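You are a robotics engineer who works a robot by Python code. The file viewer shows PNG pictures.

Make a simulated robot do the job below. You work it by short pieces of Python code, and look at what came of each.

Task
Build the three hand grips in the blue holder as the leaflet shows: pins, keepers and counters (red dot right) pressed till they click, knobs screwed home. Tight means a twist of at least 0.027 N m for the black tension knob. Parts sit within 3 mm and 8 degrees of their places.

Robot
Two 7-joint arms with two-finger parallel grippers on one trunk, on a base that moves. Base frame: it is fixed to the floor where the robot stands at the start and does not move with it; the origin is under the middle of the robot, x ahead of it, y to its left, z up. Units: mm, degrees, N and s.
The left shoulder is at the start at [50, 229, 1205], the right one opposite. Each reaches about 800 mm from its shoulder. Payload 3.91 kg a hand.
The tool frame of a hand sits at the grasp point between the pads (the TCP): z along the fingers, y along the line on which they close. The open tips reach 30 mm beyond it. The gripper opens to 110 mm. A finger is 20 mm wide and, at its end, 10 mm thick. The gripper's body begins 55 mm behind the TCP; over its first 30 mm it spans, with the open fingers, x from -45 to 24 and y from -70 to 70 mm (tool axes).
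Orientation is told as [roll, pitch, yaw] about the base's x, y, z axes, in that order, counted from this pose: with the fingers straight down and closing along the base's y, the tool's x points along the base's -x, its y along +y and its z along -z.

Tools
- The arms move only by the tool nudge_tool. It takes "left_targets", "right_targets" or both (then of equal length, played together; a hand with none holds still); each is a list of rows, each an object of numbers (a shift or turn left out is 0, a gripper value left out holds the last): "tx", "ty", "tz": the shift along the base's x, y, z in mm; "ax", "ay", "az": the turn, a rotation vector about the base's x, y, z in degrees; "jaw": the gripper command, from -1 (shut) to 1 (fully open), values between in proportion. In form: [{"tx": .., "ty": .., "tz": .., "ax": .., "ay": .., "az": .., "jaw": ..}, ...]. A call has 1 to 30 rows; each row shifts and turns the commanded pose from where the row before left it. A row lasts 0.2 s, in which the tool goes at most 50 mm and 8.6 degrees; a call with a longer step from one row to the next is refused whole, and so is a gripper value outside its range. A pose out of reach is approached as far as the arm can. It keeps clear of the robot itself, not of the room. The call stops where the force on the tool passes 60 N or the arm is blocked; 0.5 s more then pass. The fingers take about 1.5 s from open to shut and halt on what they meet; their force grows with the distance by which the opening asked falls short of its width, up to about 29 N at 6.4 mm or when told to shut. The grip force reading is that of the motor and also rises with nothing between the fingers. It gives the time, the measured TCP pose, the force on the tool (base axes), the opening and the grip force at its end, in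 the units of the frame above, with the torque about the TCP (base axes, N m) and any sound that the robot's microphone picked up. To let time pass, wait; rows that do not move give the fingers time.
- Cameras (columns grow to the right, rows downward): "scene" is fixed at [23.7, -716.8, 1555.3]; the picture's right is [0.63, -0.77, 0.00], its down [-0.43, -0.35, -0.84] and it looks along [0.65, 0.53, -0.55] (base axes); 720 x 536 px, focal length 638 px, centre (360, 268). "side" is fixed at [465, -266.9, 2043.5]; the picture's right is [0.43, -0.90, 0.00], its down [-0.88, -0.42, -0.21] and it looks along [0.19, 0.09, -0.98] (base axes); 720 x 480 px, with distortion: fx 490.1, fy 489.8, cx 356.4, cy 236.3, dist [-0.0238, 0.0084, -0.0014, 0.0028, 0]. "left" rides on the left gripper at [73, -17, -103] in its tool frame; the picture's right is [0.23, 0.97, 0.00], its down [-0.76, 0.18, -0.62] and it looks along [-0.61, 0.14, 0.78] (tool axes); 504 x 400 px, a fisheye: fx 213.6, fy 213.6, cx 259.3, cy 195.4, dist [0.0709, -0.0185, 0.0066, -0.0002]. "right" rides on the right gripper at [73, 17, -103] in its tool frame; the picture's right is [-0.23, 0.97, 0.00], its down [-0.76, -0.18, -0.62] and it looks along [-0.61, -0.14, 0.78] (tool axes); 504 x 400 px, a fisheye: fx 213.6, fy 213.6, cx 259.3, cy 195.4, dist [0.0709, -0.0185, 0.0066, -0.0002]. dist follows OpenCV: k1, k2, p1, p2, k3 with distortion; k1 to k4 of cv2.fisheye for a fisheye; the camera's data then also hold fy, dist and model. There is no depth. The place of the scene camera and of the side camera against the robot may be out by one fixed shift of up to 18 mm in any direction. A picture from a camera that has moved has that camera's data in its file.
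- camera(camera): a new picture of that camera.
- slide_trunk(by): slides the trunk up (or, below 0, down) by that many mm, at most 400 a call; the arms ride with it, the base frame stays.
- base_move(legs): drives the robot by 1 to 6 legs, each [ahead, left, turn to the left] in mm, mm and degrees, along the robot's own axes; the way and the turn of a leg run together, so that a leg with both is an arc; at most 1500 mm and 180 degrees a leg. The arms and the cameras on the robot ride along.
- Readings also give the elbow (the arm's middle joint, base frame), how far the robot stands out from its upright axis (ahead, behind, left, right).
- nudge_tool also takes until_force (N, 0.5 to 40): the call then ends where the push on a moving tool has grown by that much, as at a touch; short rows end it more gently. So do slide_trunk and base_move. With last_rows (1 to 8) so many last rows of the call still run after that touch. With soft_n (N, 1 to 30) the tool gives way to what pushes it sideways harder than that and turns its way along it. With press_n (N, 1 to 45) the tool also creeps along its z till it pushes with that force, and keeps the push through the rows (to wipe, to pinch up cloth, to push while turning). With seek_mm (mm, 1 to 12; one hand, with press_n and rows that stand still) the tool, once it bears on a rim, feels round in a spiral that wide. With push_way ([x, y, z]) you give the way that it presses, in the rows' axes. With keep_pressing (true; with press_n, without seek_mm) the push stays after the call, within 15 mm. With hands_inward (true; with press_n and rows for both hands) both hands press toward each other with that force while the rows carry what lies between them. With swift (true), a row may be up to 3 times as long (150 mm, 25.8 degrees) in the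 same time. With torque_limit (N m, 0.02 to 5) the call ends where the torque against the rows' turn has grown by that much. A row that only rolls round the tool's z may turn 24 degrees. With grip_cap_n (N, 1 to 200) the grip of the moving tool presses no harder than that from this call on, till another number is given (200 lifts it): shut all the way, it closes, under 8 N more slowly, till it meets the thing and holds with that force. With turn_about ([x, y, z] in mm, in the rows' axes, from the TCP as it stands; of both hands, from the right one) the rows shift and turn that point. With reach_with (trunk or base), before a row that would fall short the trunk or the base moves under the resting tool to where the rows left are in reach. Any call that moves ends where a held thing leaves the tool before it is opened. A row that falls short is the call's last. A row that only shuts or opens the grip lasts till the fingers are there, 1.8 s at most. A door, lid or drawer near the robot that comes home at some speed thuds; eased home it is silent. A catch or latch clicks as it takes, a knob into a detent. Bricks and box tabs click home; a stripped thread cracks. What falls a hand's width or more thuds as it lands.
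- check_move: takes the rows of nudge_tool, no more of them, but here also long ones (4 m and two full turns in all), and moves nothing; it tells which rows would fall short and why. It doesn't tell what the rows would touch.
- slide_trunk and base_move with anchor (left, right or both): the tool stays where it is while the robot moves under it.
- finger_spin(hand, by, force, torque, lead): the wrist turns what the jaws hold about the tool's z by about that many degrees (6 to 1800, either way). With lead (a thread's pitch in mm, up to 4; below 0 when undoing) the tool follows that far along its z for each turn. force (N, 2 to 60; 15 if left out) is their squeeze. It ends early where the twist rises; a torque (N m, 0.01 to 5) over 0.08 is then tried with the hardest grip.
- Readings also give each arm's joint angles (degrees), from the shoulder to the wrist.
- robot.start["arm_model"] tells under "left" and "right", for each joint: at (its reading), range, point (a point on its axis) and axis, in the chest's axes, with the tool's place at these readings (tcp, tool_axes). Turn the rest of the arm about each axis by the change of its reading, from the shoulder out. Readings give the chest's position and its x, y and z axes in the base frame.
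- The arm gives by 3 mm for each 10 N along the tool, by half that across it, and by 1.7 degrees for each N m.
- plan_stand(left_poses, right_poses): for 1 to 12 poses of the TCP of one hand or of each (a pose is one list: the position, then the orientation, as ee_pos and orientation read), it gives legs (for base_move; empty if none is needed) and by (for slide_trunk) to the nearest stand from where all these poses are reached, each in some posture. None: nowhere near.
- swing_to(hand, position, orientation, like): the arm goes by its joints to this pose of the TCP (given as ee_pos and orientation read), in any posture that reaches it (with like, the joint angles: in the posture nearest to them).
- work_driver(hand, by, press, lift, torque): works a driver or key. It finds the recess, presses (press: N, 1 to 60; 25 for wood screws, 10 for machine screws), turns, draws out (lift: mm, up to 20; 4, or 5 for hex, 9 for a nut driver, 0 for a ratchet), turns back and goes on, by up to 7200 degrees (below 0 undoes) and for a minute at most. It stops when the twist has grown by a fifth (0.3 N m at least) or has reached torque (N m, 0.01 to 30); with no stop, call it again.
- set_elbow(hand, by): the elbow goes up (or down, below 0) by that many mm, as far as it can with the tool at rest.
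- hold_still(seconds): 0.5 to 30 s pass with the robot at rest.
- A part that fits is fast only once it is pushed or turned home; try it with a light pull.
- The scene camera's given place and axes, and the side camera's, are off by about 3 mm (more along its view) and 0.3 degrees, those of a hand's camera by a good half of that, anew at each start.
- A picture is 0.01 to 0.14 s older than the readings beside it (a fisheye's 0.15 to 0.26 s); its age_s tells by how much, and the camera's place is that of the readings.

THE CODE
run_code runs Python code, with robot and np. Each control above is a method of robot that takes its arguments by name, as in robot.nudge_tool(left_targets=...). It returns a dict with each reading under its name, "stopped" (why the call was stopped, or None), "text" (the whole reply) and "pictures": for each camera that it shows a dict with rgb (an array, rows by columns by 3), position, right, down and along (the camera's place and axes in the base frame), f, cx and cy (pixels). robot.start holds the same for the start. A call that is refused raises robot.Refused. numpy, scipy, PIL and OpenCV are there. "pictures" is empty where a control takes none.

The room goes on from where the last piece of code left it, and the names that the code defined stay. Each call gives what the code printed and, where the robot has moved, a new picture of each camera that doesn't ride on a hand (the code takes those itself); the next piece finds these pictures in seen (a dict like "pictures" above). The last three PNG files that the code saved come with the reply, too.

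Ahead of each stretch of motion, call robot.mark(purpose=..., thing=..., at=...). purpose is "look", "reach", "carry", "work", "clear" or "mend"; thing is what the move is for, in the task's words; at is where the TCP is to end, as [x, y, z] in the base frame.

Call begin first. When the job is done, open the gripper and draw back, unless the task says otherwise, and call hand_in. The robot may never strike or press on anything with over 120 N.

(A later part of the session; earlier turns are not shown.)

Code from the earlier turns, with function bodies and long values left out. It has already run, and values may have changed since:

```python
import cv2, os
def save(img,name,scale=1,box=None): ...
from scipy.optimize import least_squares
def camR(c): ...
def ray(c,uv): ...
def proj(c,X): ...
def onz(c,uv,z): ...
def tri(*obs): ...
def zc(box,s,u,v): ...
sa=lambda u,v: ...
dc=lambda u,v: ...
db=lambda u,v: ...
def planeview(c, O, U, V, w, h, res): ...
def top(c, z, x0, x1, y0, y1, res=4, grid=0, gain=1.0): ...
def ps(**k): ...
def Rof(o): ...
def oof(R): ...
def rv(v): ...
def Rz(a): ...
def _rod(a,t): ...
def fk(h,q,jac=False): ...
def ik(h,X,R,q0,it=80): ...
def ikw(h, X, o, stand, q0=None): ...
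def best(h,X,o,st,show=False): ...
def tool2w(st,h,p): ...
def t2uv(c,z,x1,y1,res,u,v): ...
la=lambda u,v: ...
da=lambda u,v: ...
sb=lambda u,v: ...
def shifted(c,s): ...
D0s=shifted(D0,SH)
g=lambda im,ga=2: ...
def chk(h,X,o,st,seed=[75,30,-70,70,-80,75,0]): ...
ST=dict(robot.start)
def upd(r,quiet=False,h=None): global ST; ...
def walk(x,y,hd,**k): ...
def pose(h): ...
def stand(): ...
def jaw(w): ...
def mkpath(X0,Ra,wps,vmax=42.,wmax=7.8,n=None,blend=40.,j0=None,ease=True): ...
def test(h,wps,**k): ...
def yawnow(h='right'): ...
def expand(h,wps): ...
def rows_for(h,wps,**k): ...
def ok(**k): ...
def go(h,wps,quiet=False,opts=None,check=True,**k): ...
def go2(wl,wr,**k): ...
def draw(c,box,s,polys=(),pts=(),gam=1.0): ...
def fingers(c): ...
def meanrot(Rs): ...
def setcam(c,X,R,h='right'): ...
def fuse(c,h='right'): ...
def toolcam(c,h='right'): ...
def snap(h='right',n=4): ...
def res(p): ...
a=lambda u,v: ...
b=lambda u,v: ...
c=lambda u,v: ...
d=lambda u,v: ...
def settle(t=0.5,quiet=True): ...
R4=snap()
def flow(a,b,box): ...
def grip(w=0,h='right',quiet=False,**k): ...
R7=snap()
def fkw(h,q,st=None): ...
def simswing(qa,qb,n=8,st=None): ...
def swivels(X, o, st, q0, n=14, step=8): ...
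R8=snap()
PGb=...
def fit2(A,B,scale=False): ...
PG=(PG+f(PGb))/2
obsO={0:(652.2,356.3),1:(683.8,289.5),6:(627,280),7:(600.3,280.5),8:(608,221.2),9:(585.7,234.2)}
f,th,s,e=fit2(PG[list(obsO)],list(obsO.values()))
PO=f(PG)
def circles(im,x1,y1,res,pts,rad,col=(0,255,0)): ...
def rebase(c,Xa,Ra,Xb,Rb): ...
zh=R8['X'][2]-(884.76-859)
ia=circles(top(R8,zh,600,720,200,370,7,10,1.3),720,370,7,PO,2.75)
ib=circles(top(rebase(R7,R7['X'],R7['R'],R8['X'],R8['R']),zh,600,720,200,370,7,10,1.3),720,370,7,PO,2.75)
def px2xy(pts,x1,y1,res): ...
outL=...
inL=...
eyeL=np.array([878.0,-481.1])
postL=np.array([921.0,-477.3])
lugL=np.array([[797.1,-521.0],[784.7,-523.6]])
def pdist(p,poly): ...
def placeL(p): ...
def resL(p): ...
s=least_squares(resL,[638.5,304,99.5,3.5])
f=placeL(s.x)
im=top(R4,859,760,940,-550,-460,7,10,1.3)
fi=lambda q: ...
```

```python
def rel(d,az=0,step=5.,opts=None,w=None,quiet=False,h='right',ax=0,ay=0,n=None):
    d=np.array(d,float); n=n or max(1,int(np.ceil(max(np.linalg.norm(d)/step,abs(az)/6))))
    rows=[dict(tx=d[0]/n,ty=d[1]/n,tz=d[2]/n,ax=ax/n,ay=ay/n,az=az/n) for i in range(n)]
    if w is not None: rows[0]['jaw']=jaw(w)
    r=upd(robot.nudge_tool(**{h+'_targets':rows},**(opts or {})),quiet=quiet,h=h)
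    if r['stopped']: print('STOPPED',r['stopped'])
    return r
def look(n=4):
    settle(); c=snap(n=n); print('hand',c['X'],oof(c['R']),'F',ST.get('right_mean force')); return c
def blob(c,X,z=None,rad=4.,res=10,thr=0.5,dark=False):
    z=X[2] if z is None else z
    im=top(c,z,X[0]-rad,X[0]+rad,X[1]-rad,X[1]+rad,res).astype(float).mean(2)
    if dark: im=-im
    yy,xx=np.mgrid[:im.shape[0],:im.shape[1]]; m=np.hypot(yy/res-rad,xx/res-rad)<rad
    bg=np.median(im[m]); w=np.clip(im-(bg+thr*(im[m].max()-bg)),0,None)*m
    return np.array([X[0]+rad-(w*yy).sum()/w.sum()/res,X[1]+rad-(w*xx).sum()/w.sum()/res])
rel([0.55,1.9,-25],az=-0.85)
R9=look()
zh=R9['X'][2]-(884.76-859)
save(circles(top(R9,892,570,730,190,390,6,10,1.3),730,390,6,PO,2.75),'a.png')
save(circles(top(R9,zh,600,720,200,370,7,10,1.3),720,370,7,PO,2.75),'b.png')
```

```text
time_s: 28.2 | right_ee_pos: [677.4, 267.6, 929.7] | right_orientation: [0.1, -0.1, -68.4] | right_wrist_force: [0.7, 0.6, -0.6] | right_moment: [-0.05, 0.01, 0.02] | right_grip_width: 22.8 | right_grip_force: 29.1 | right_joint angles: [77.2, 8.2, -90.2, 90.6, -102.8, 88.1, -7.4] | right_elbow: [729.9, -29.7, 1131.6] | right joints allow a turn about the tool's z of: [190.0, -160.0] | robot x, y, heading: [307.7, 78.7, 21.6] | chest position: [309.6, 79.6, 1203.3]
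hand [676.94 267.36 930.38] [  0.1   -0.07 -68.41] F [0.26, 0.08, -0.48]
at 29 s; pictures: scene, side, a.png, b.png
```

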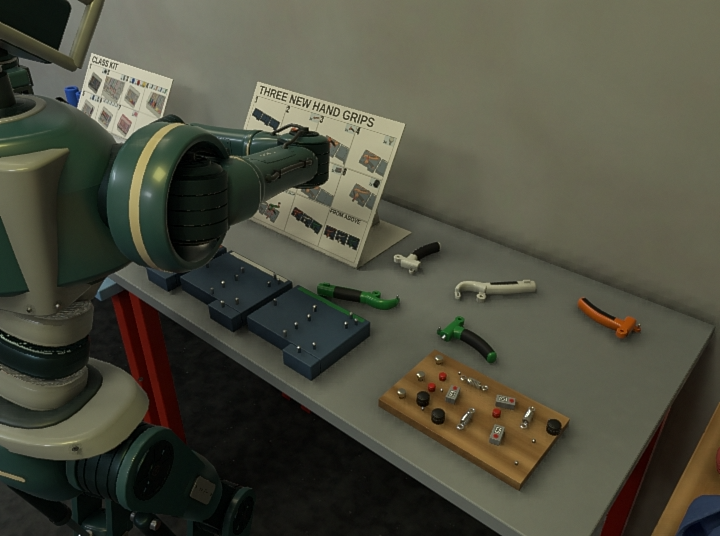

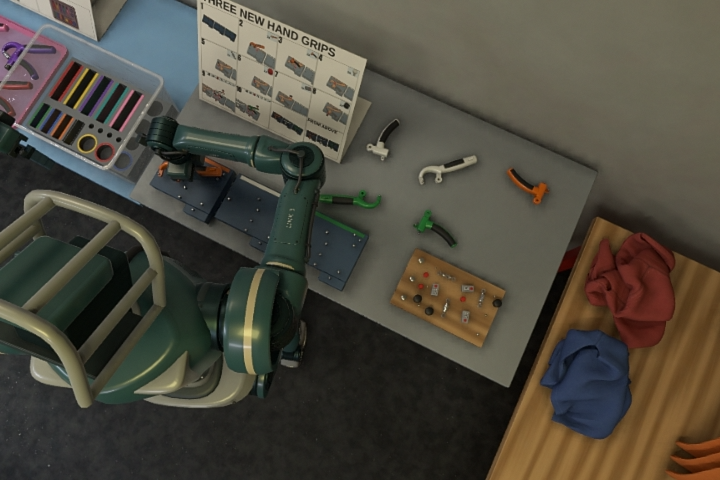

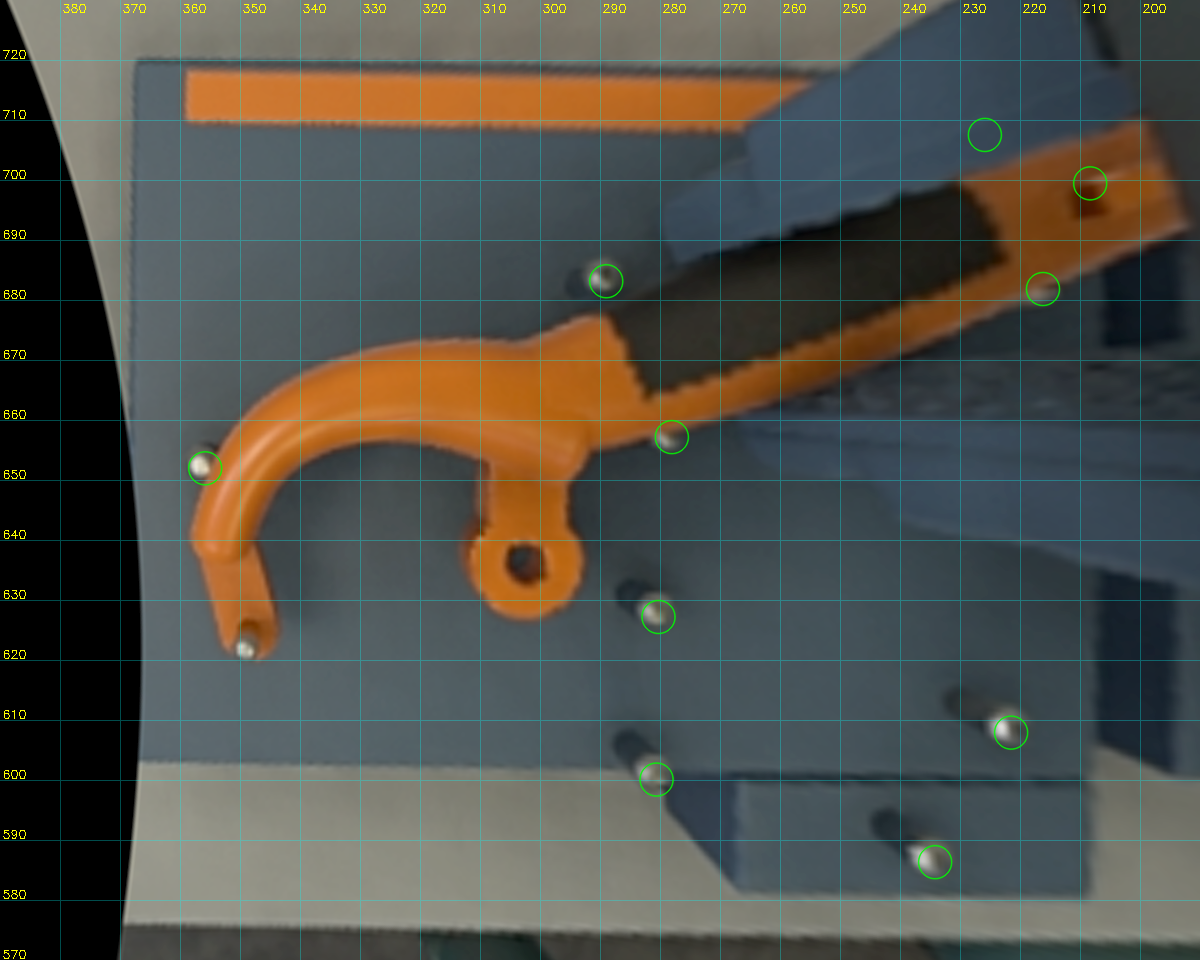

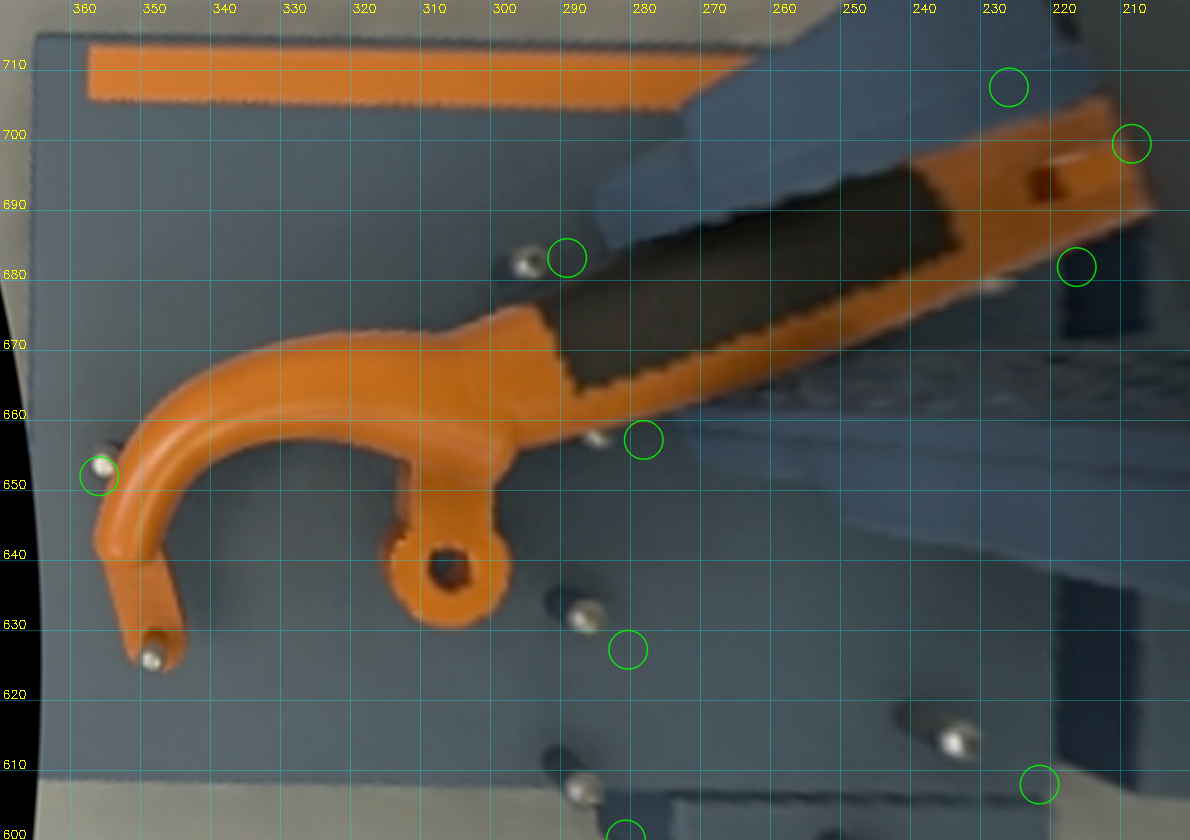

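```python
robot.mark(purpose='carry',thing='orange long handle',at=[677.8,266,915])
rows=[dict(tx=0.9,ty=-1.4,tz=-1.5)]+[dict(tz=-2.5)]*7
r=upd(robot.nudge_tool(right_targets=rows,until_force=3),h='right'); print(r['stopped'])
R10=look()
save(circles(top(R10,891,570,730,190,390,6,10,1.3),730,390,6,PO,2.75),'a.png')
```

```text
time_s: 30.0 | right_ee_pos: [677.6, 265.3, 926.7] | right_orientation: [0.1, -0.1, -68.4] | right_wrist_force: [0.2, 0.3, -1.4] | right_moment: [-0.02, 0.0, -0.03] | right_grip_width: 22.8 | right_grip_force: 28.6 | right_joint angles: [76.8, 8.5, -90.5, 90.8, -103.2, 87.7, -7.6] | right_elbow: [732.1, -28.1, 1135.0] | right joints allow a turn about the tool's z of: [190.0, -160.0] | robot x, y, heading: [307.7, 78.7, 21.6] | chest position: [309.5, 79.5, 1203.2] | stopped in row 4 (right hand): the force on the tool changed by as much as was asked; the commanded pose now lies on the row's line, as far along as the tool got
stopped in row 4 (right hand): the force on the tool changed by as much as was asked; the commanded pose now lies on the row's line, as far along as the tool got
hand [677.48 265.54 926.74] [  0.06  -0.08 -68.37] F [-0.2, -0.05, -0.99]
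at 31 s; pictures: scene, side, a.png
```

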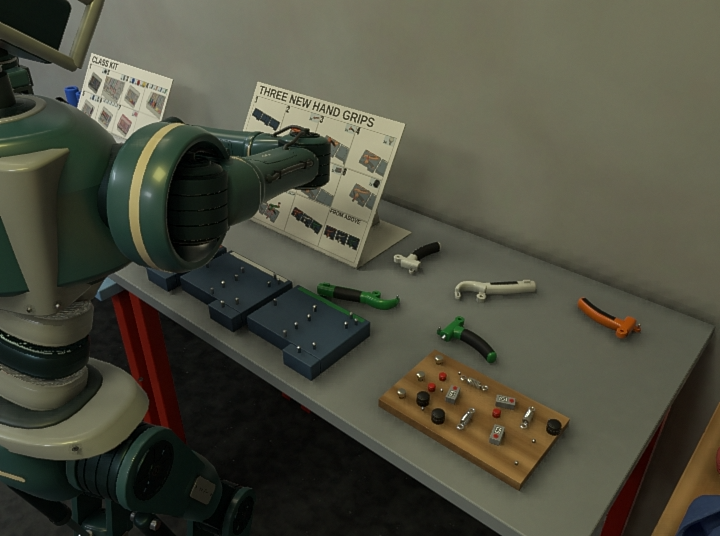

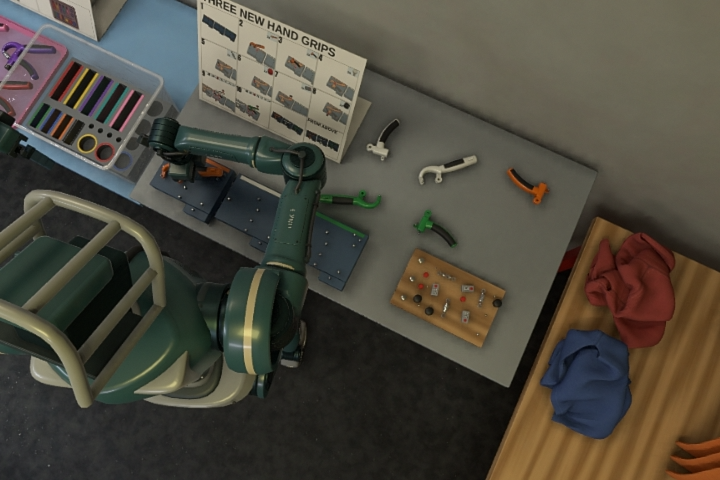

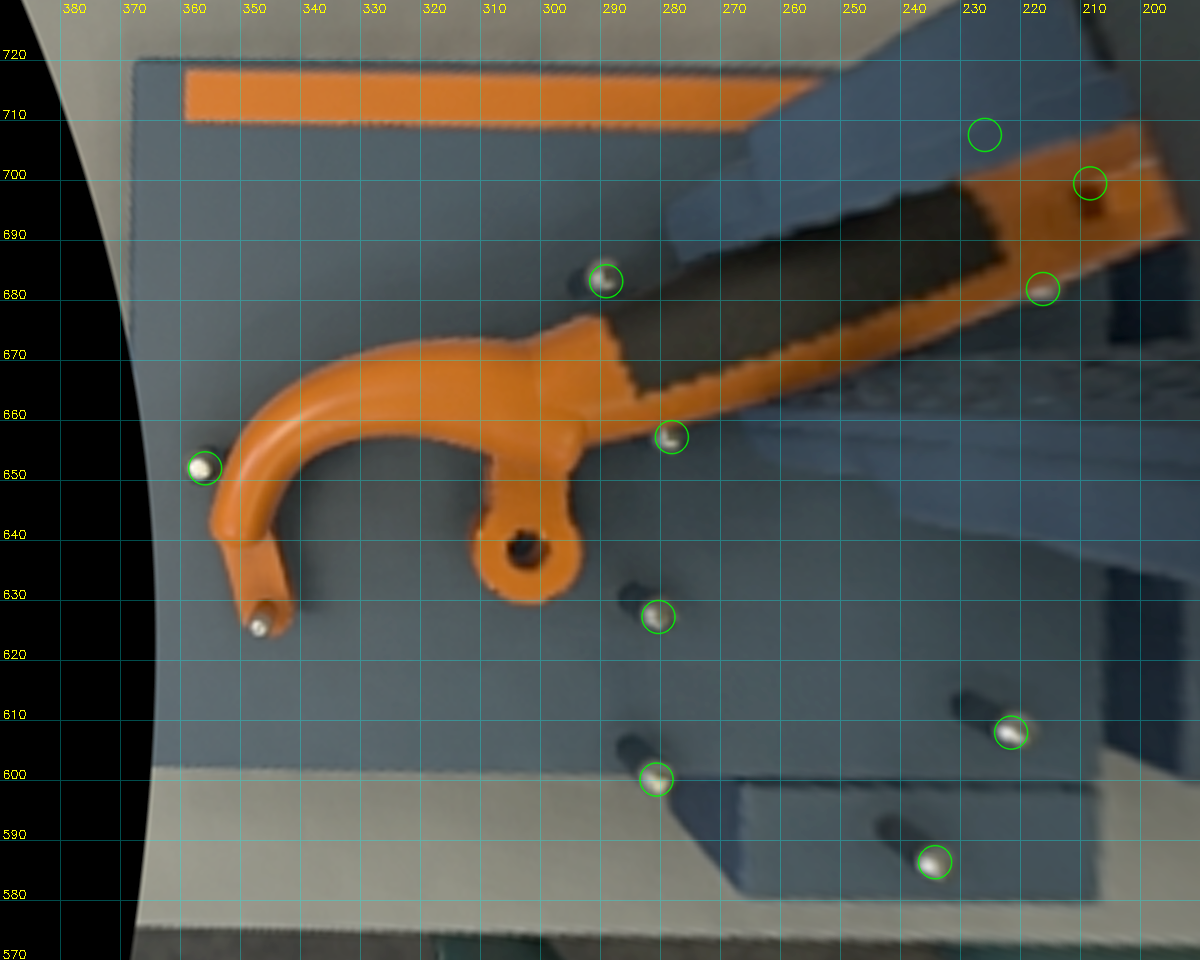

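```python
save(np.hstack([draw(R9,(170,0,330,235),4.5,gam=1.3),draw(R10,(170,0,330,235),4.5,gam=1.3)]),'a.png')
L4=snap('left'); D1=snap('side')
save(draw(L4,(80,130,200,200),10,gam=1.5)[::-1,::-1],'b.png')
save(draw(D1,(145,130,245,230),10,gam=1.5),'c.png')
```

```text
at 31 s; pictures: a.png, b.png, c.png
```

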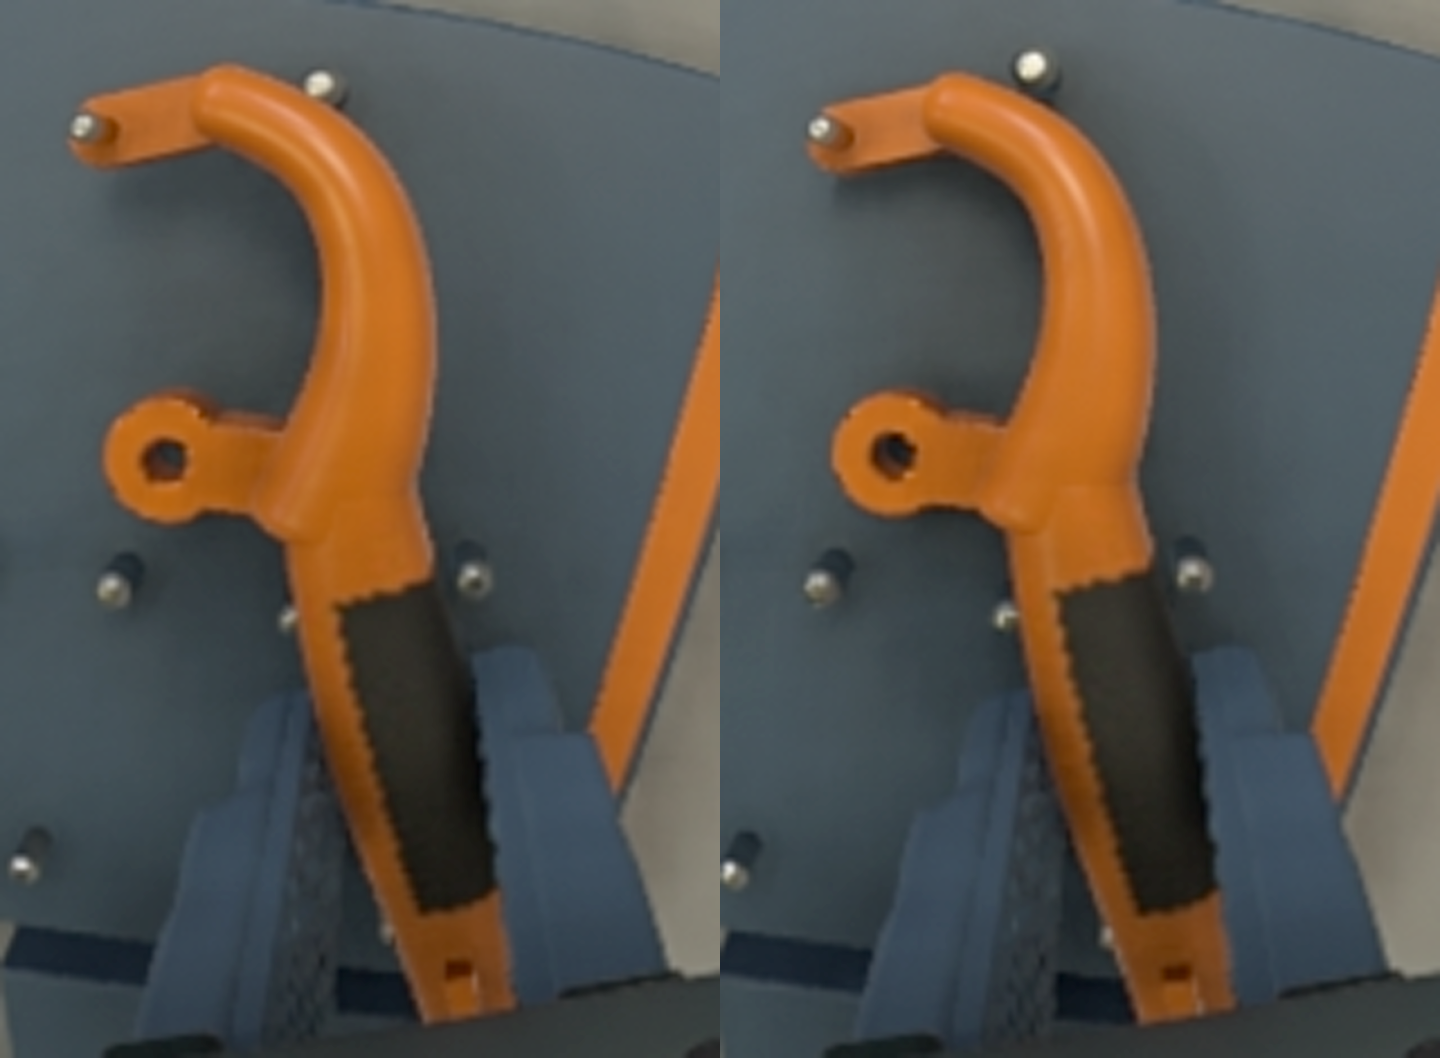

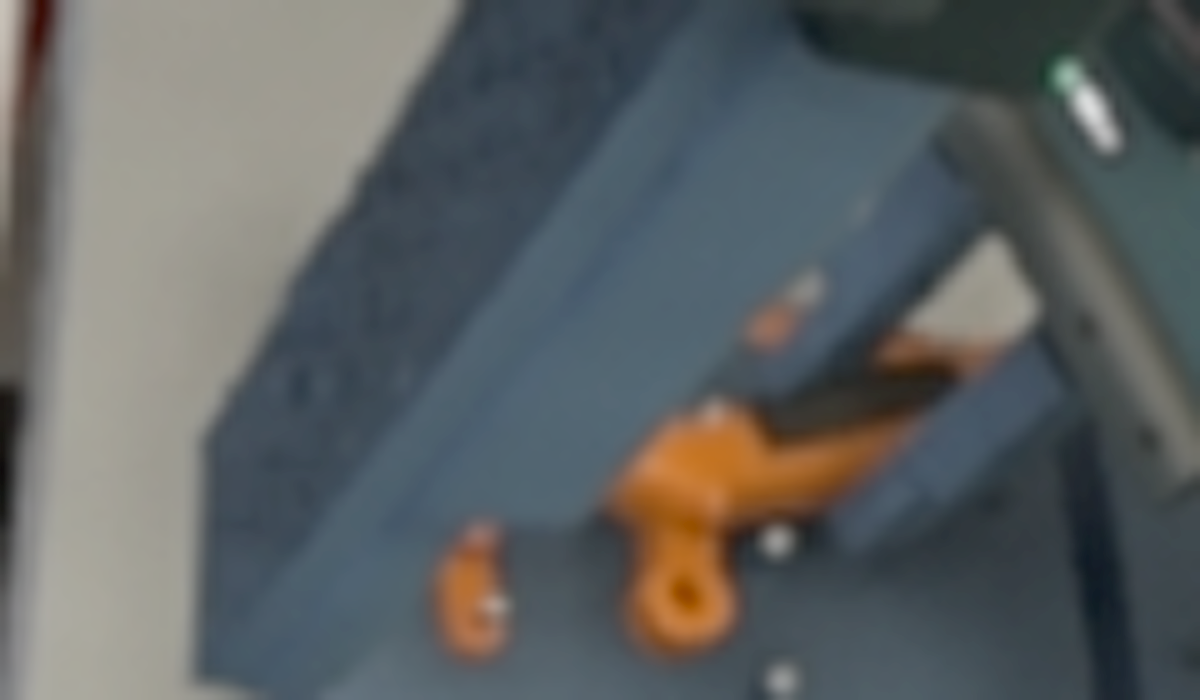

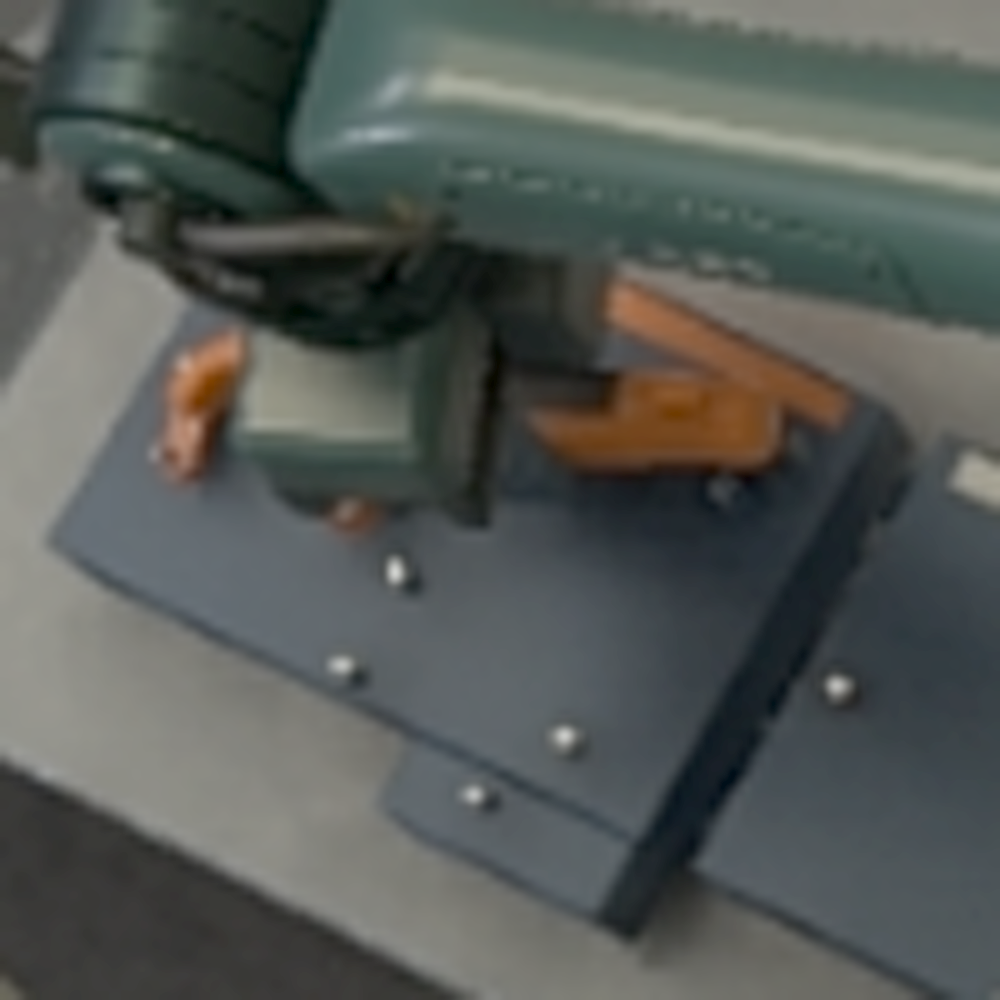

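```python
rows=[dict(tx=-0.7,ty=1.5,tz=0.)]+[dict(tz=-1.5)]*9
r=upd(robot.nudge_tool(right_targets=rows,until_force=6),h='right')
R11=look()
save(circles(top(R11,891,570,730,190,390,6,10,1.3),730,390,6,PO,3),'a.png')
save(np.hstack([draw(R9,(170,0,330,235),4.5,gam=1.3),draw(R11,(170,0,330,235),4.5,gam=1.3)]),'b.png')
D1=snap('side');save(draw(D1,(145,130,245,230),10,gam=1.5),'c.png')
```

```text
time_s: 33.3 | right_ee_pos: [676.1, 268.1, 916.2] | right_orientation: [0.1, 0.0, -68.4] | right_wrist_force: [0.3, 0.1, -0.1] | right_moment: [0.04, 0.07, 0.01] | right_grip_width: 22.8 | right_grip_force: 29.1 | right_joint angles: [76.0, 8.1, -91.2, 89.9, -104.0, 86.7, -7.8] | right_elbow: [730.5, -28.1, 1124.8] | right joints allow a turn about the tool's z of: [190.0, -160.0] | robot x, y, heading: [307.7, 78.7, 21.6] | chest position: [309.4, 79.4, 1203.2] | stopped in row 10 (right hand): the force on the tool changed by as much as was asked; the commanded pose now lies on the row's line, as far along as the tool got
hand [676.13 267.72 917.33] [  0.06   0.02 -68.39] F [-0.03, -0.06, 0.6]
at 34 s; pictures: scene, side, a.png, b.png, c.png
```

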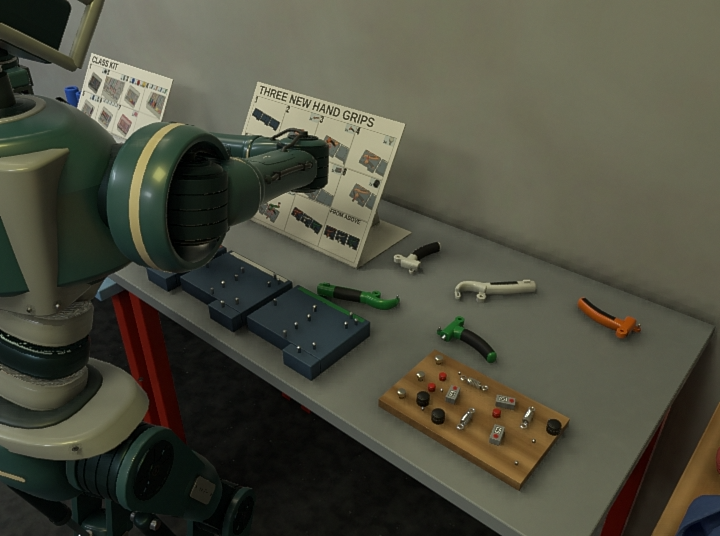

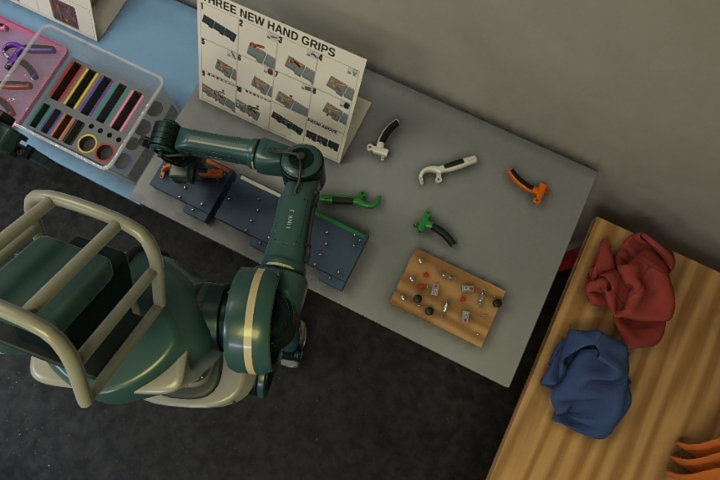

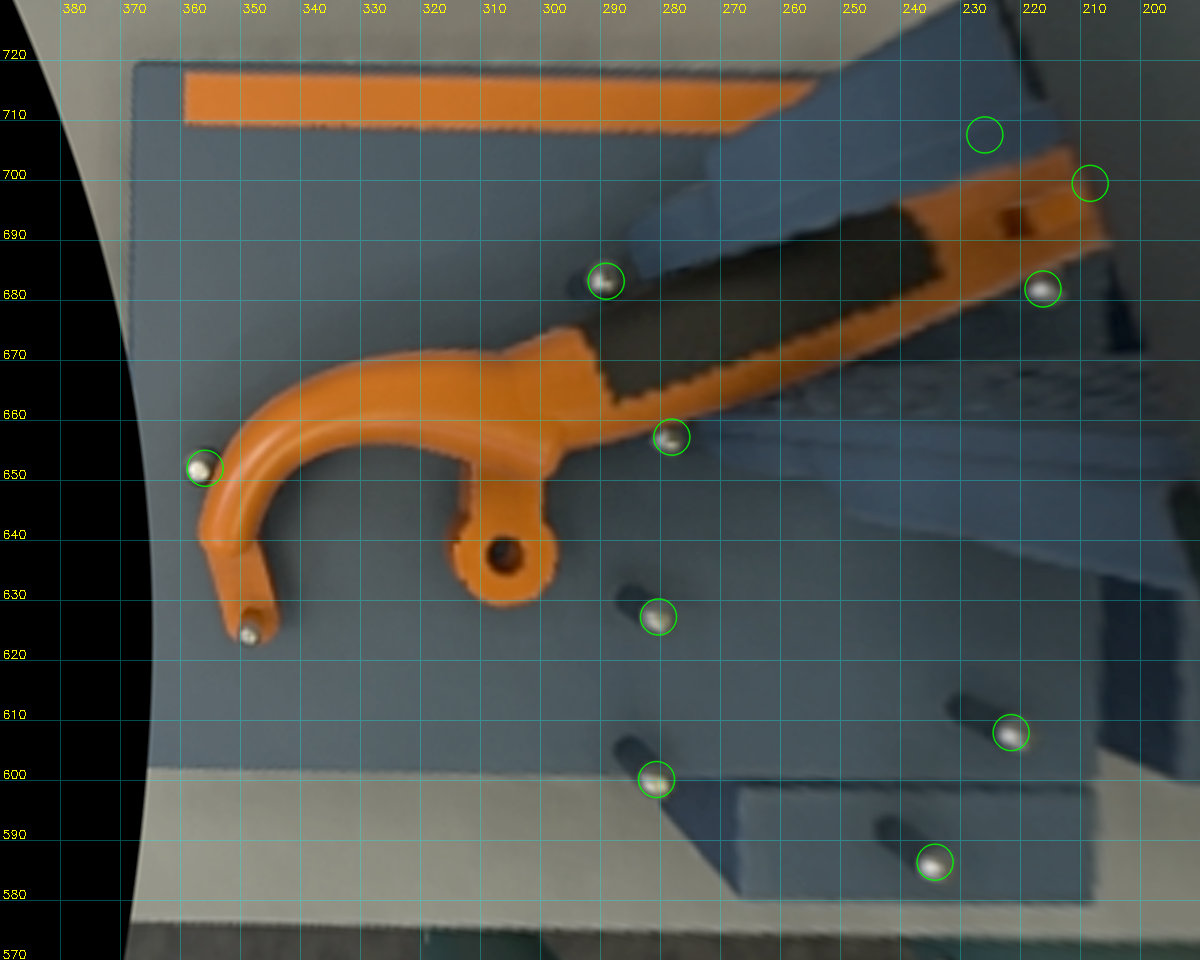

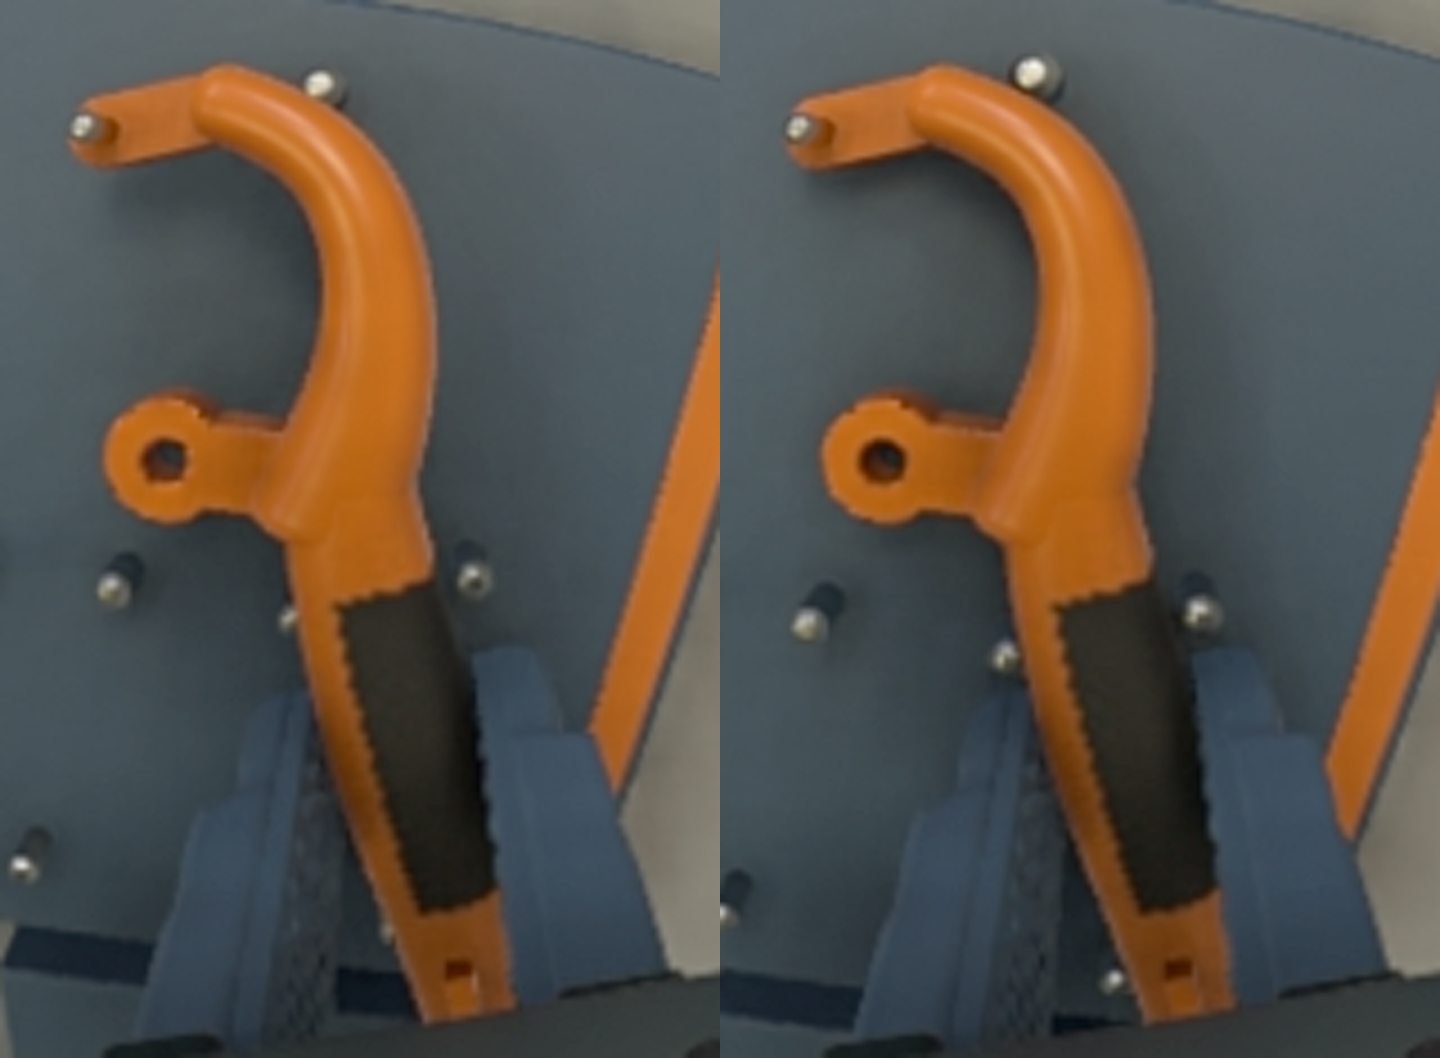

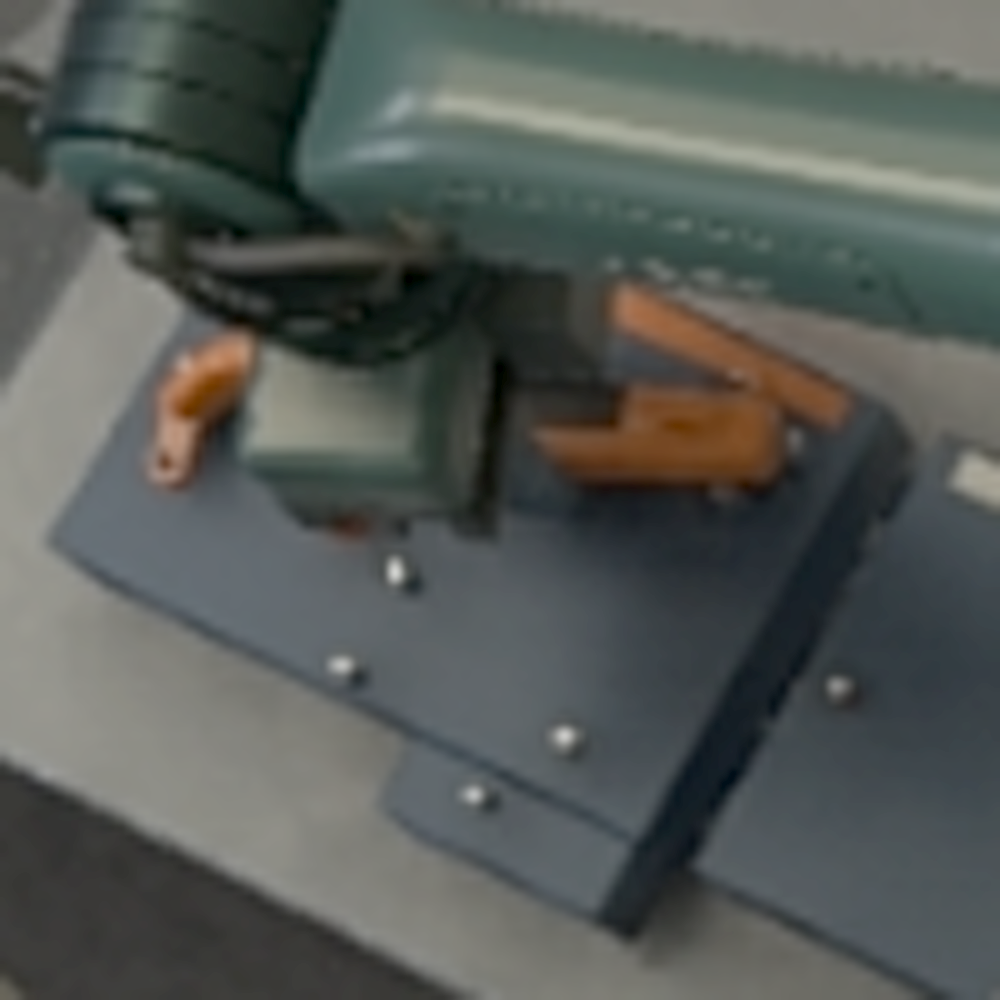

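```python
robot.mark(purpose='clear',thing='orange long handle',at=[685,225,1000])
r=grip(36,quiet=True)
X,R=pose('right')
r=go('right',[(X+[0,0,35],[0,0,-68.4]),([685,225,1000],[0,0,-100],45)],vmax=22)
R12=look(); S3=snap('scene')
save(circles(top(R12,891,570,730,190,390,6,10,1.3),730,390,6,PO,3),'a.png')
save(draw(S3,(0,300,300,536),4,gam=1.6),'b.png')
save(draw(R12,(0,0,504,400),2.5,gam=1.6)[::-1,::-1],'c.png')
```

```text
time_s: 36.2 | right_ee_pos: [685.4, 223.3, 1000.8] | right_orientation: [0.1, 0.5, -99.8] | right_wrist_force: [-0.2, -0.1, 0.4] | right_moment: [-0.03, 0.01, -0.01] | right_grip_width: 44.6 | right_grip_force: 0.1 | right_joint angles: [81.7, 16.7, -83.2, 101.5, -97.1, 95.5, 25.2] | right_elbow: [745.2, -72.1, 1161.4] | right joints allow a turn about the tool's z of: [150.0, -190.0] | robot x, y, heading: [307.7, 78.7, 21.6] | chest position: [309.5, 79.4, 1203.3]
hand [ 685.23  223.72 1000.05] [ -0.05   0.32 -99.61] F [-0.22, -0.32, 0.1]
at 37 s; pictures: scene, side, a.png, b.png, c.png
```

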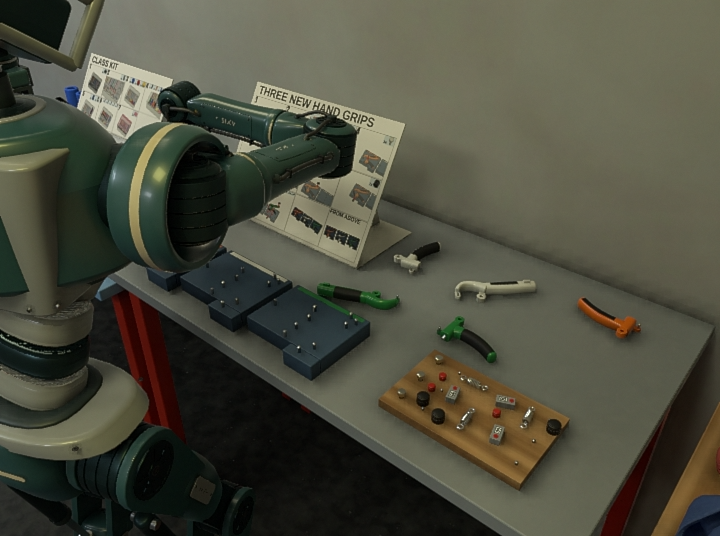

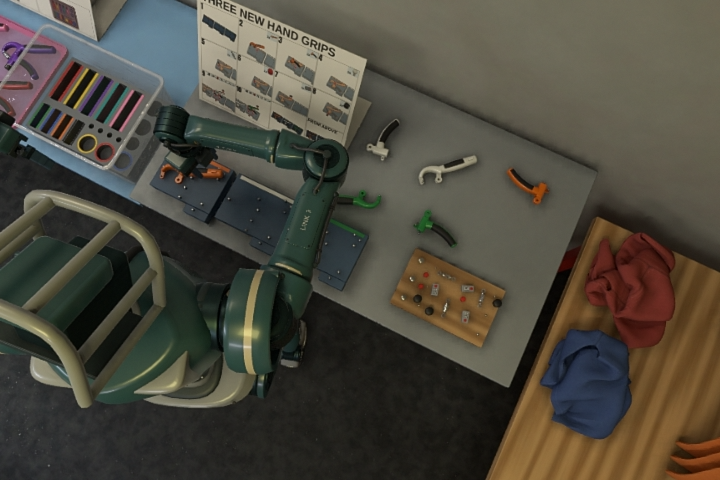

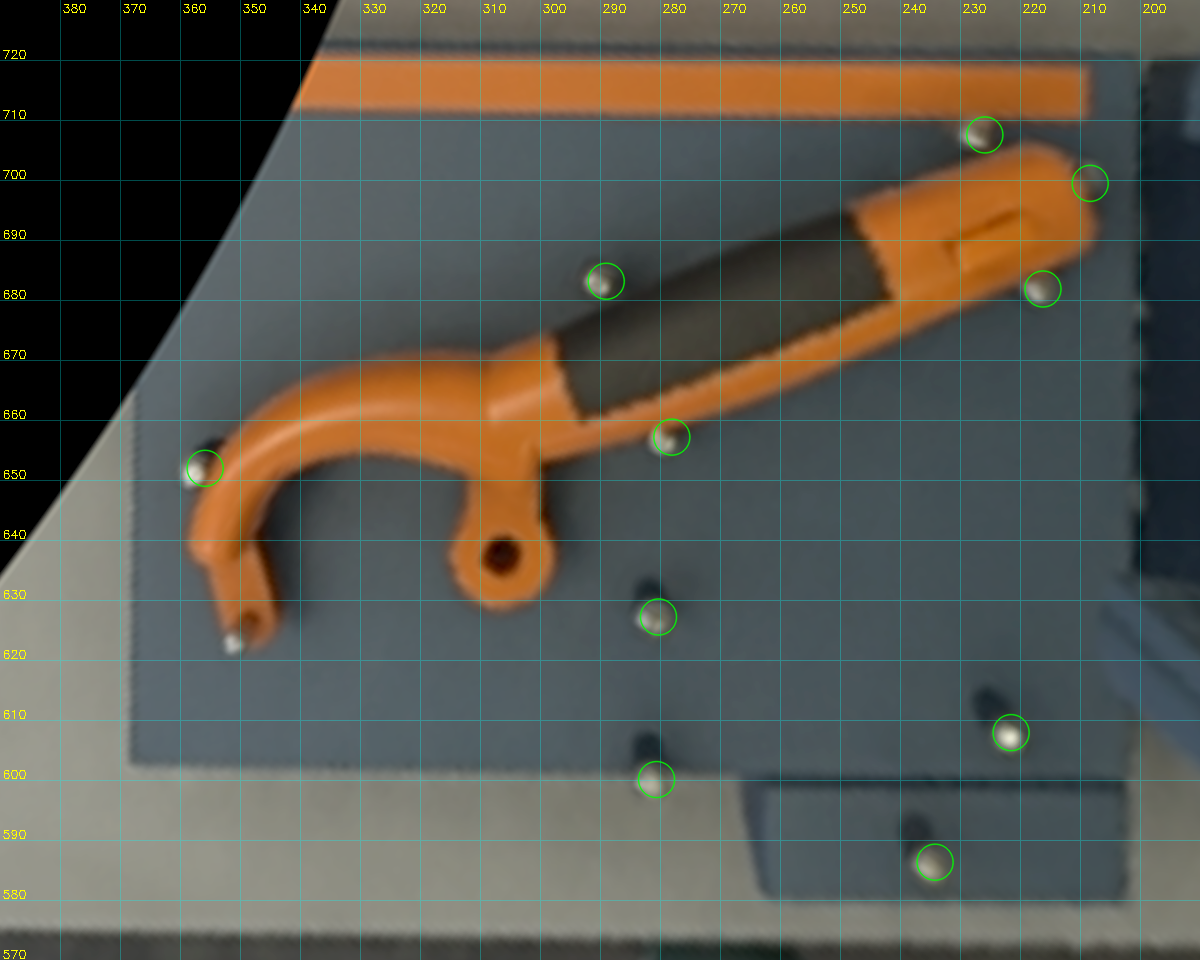

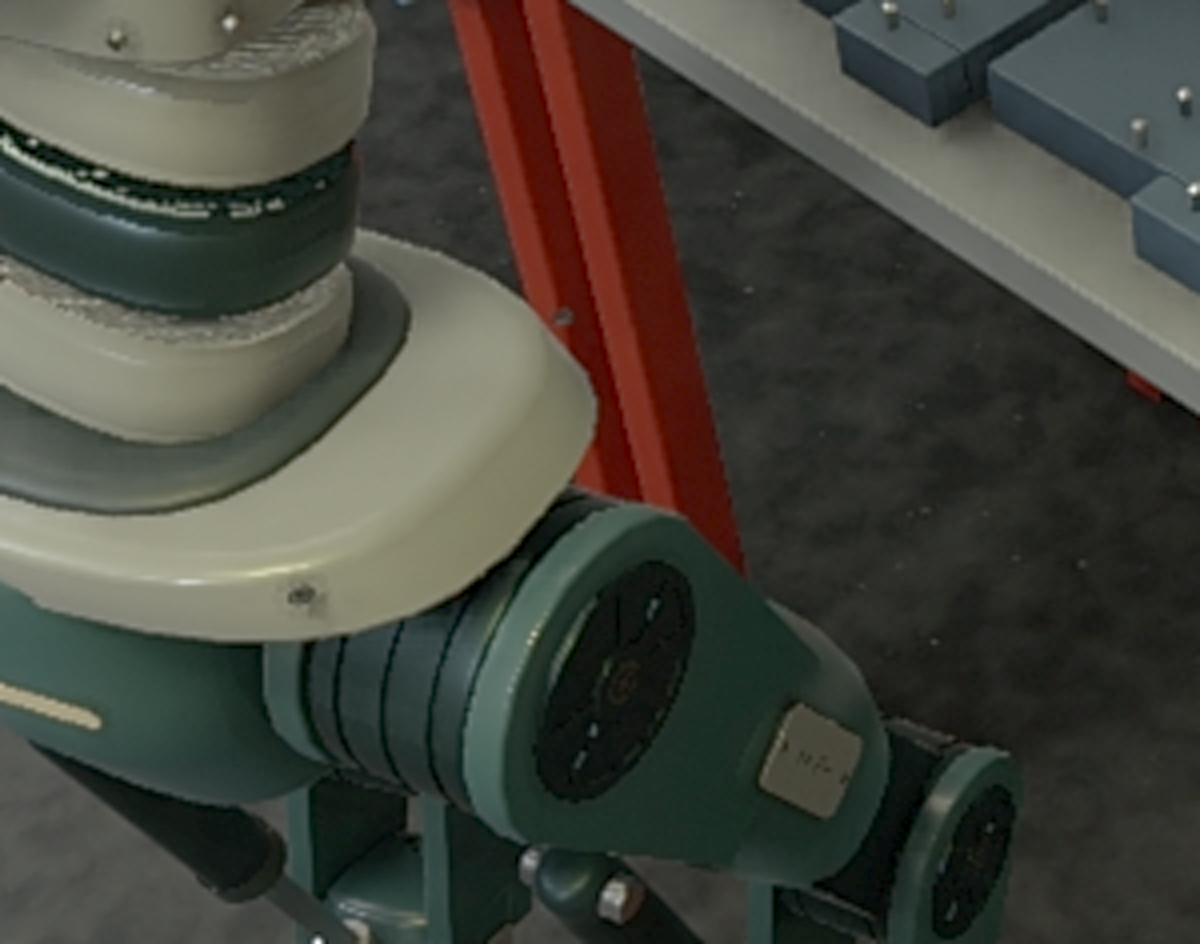

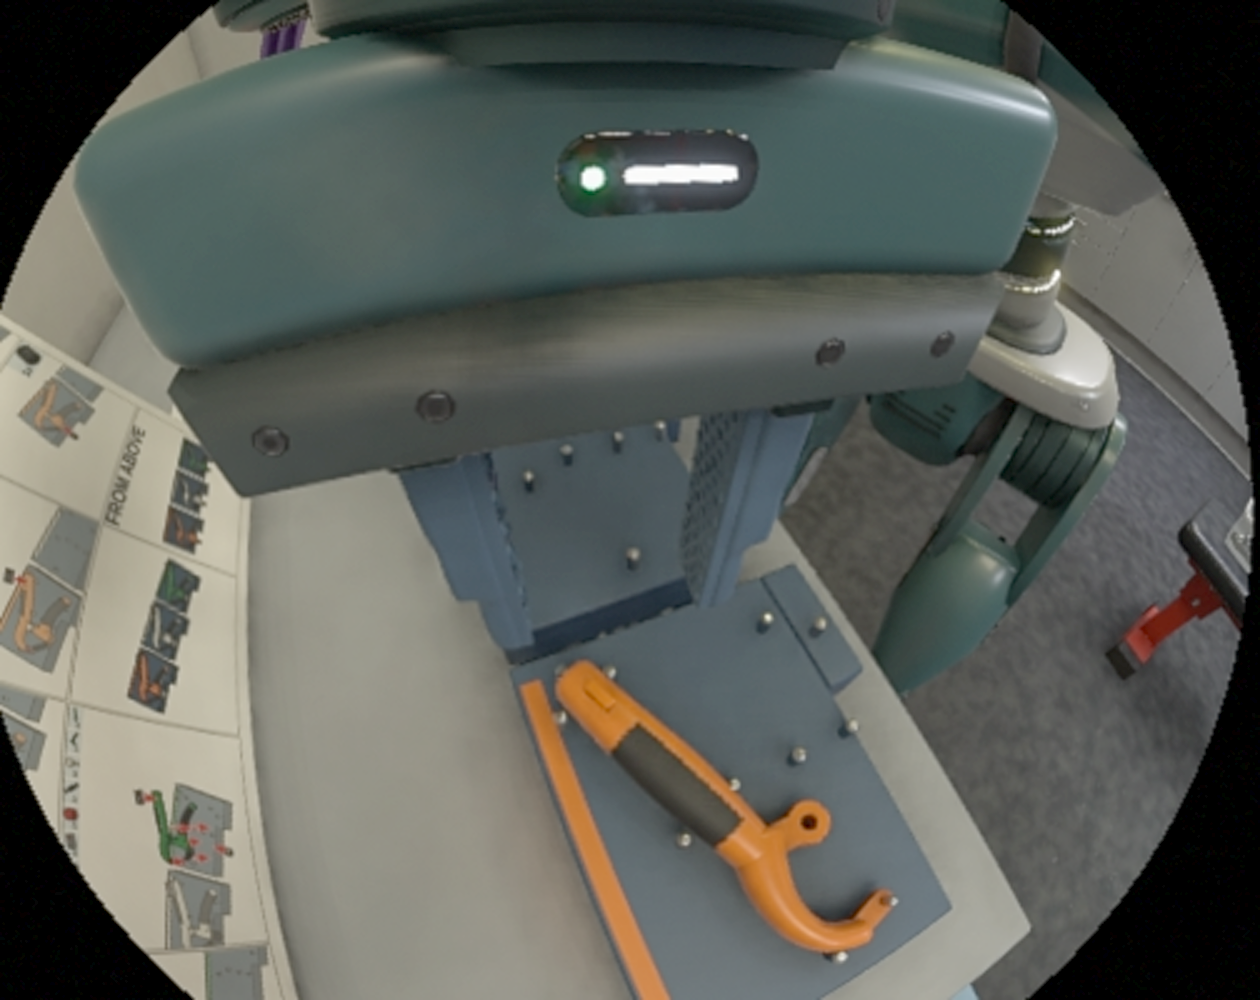

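```python
def flip(u,v,s=2.5): return (503-((u+.5)/s-.5),399-((v+.5)/s-.5))
print(tri((S3,(149,402)),(R8,flip(1062,318))))
print(tri((S3,(168,427)),(R8,flip(1030,325))))
print('table edge',onz(R12,flip(1028,928),849.5),onz(R12,flip(785,525),849.5),onz(D0s,(510,386),849.5))
for st in ([325,-190,20,1204],[320,-180,25,1204],[310,-200,25,1204]):
    chk('right',[1015,-480,885],[0,0,76],st,[75,30,-70,70,-80,75,100])
```

```text
(array([350.92, -60.01, 890.57]), [3.7, 3.7])
(array([352.72, -94.23, 860.23]), [3.7, 3.7])
table edge [550.14 419.53 849.5 ] [542.48 159.87 849.5 ] [ 536.79 -641.22  849.5 ]
[1015 -480  885] [0, 0, 76] [ 73.73  48.22 -85.39  40.26 -91.21  76.88 115.74] 0.0 38.1 [ 725.04 -519.91 1143.55]
[1015 -480  885] [0, 0, 76] [ 70.94  57.53 -83.15  44.92 -90.58  76.26 115.83] 0.0 38.7 [ 725.79 -520.24 1146.48]
[1015 -480  885] [0, 0, 76] [ 72.16  53.67 -83.96  41.21 -90.6   76.58 116.05] 0.0 38.4 [ 725.56 -521.41 1144.87]
at 37 s; pictures: none, as the robot has not moved
```

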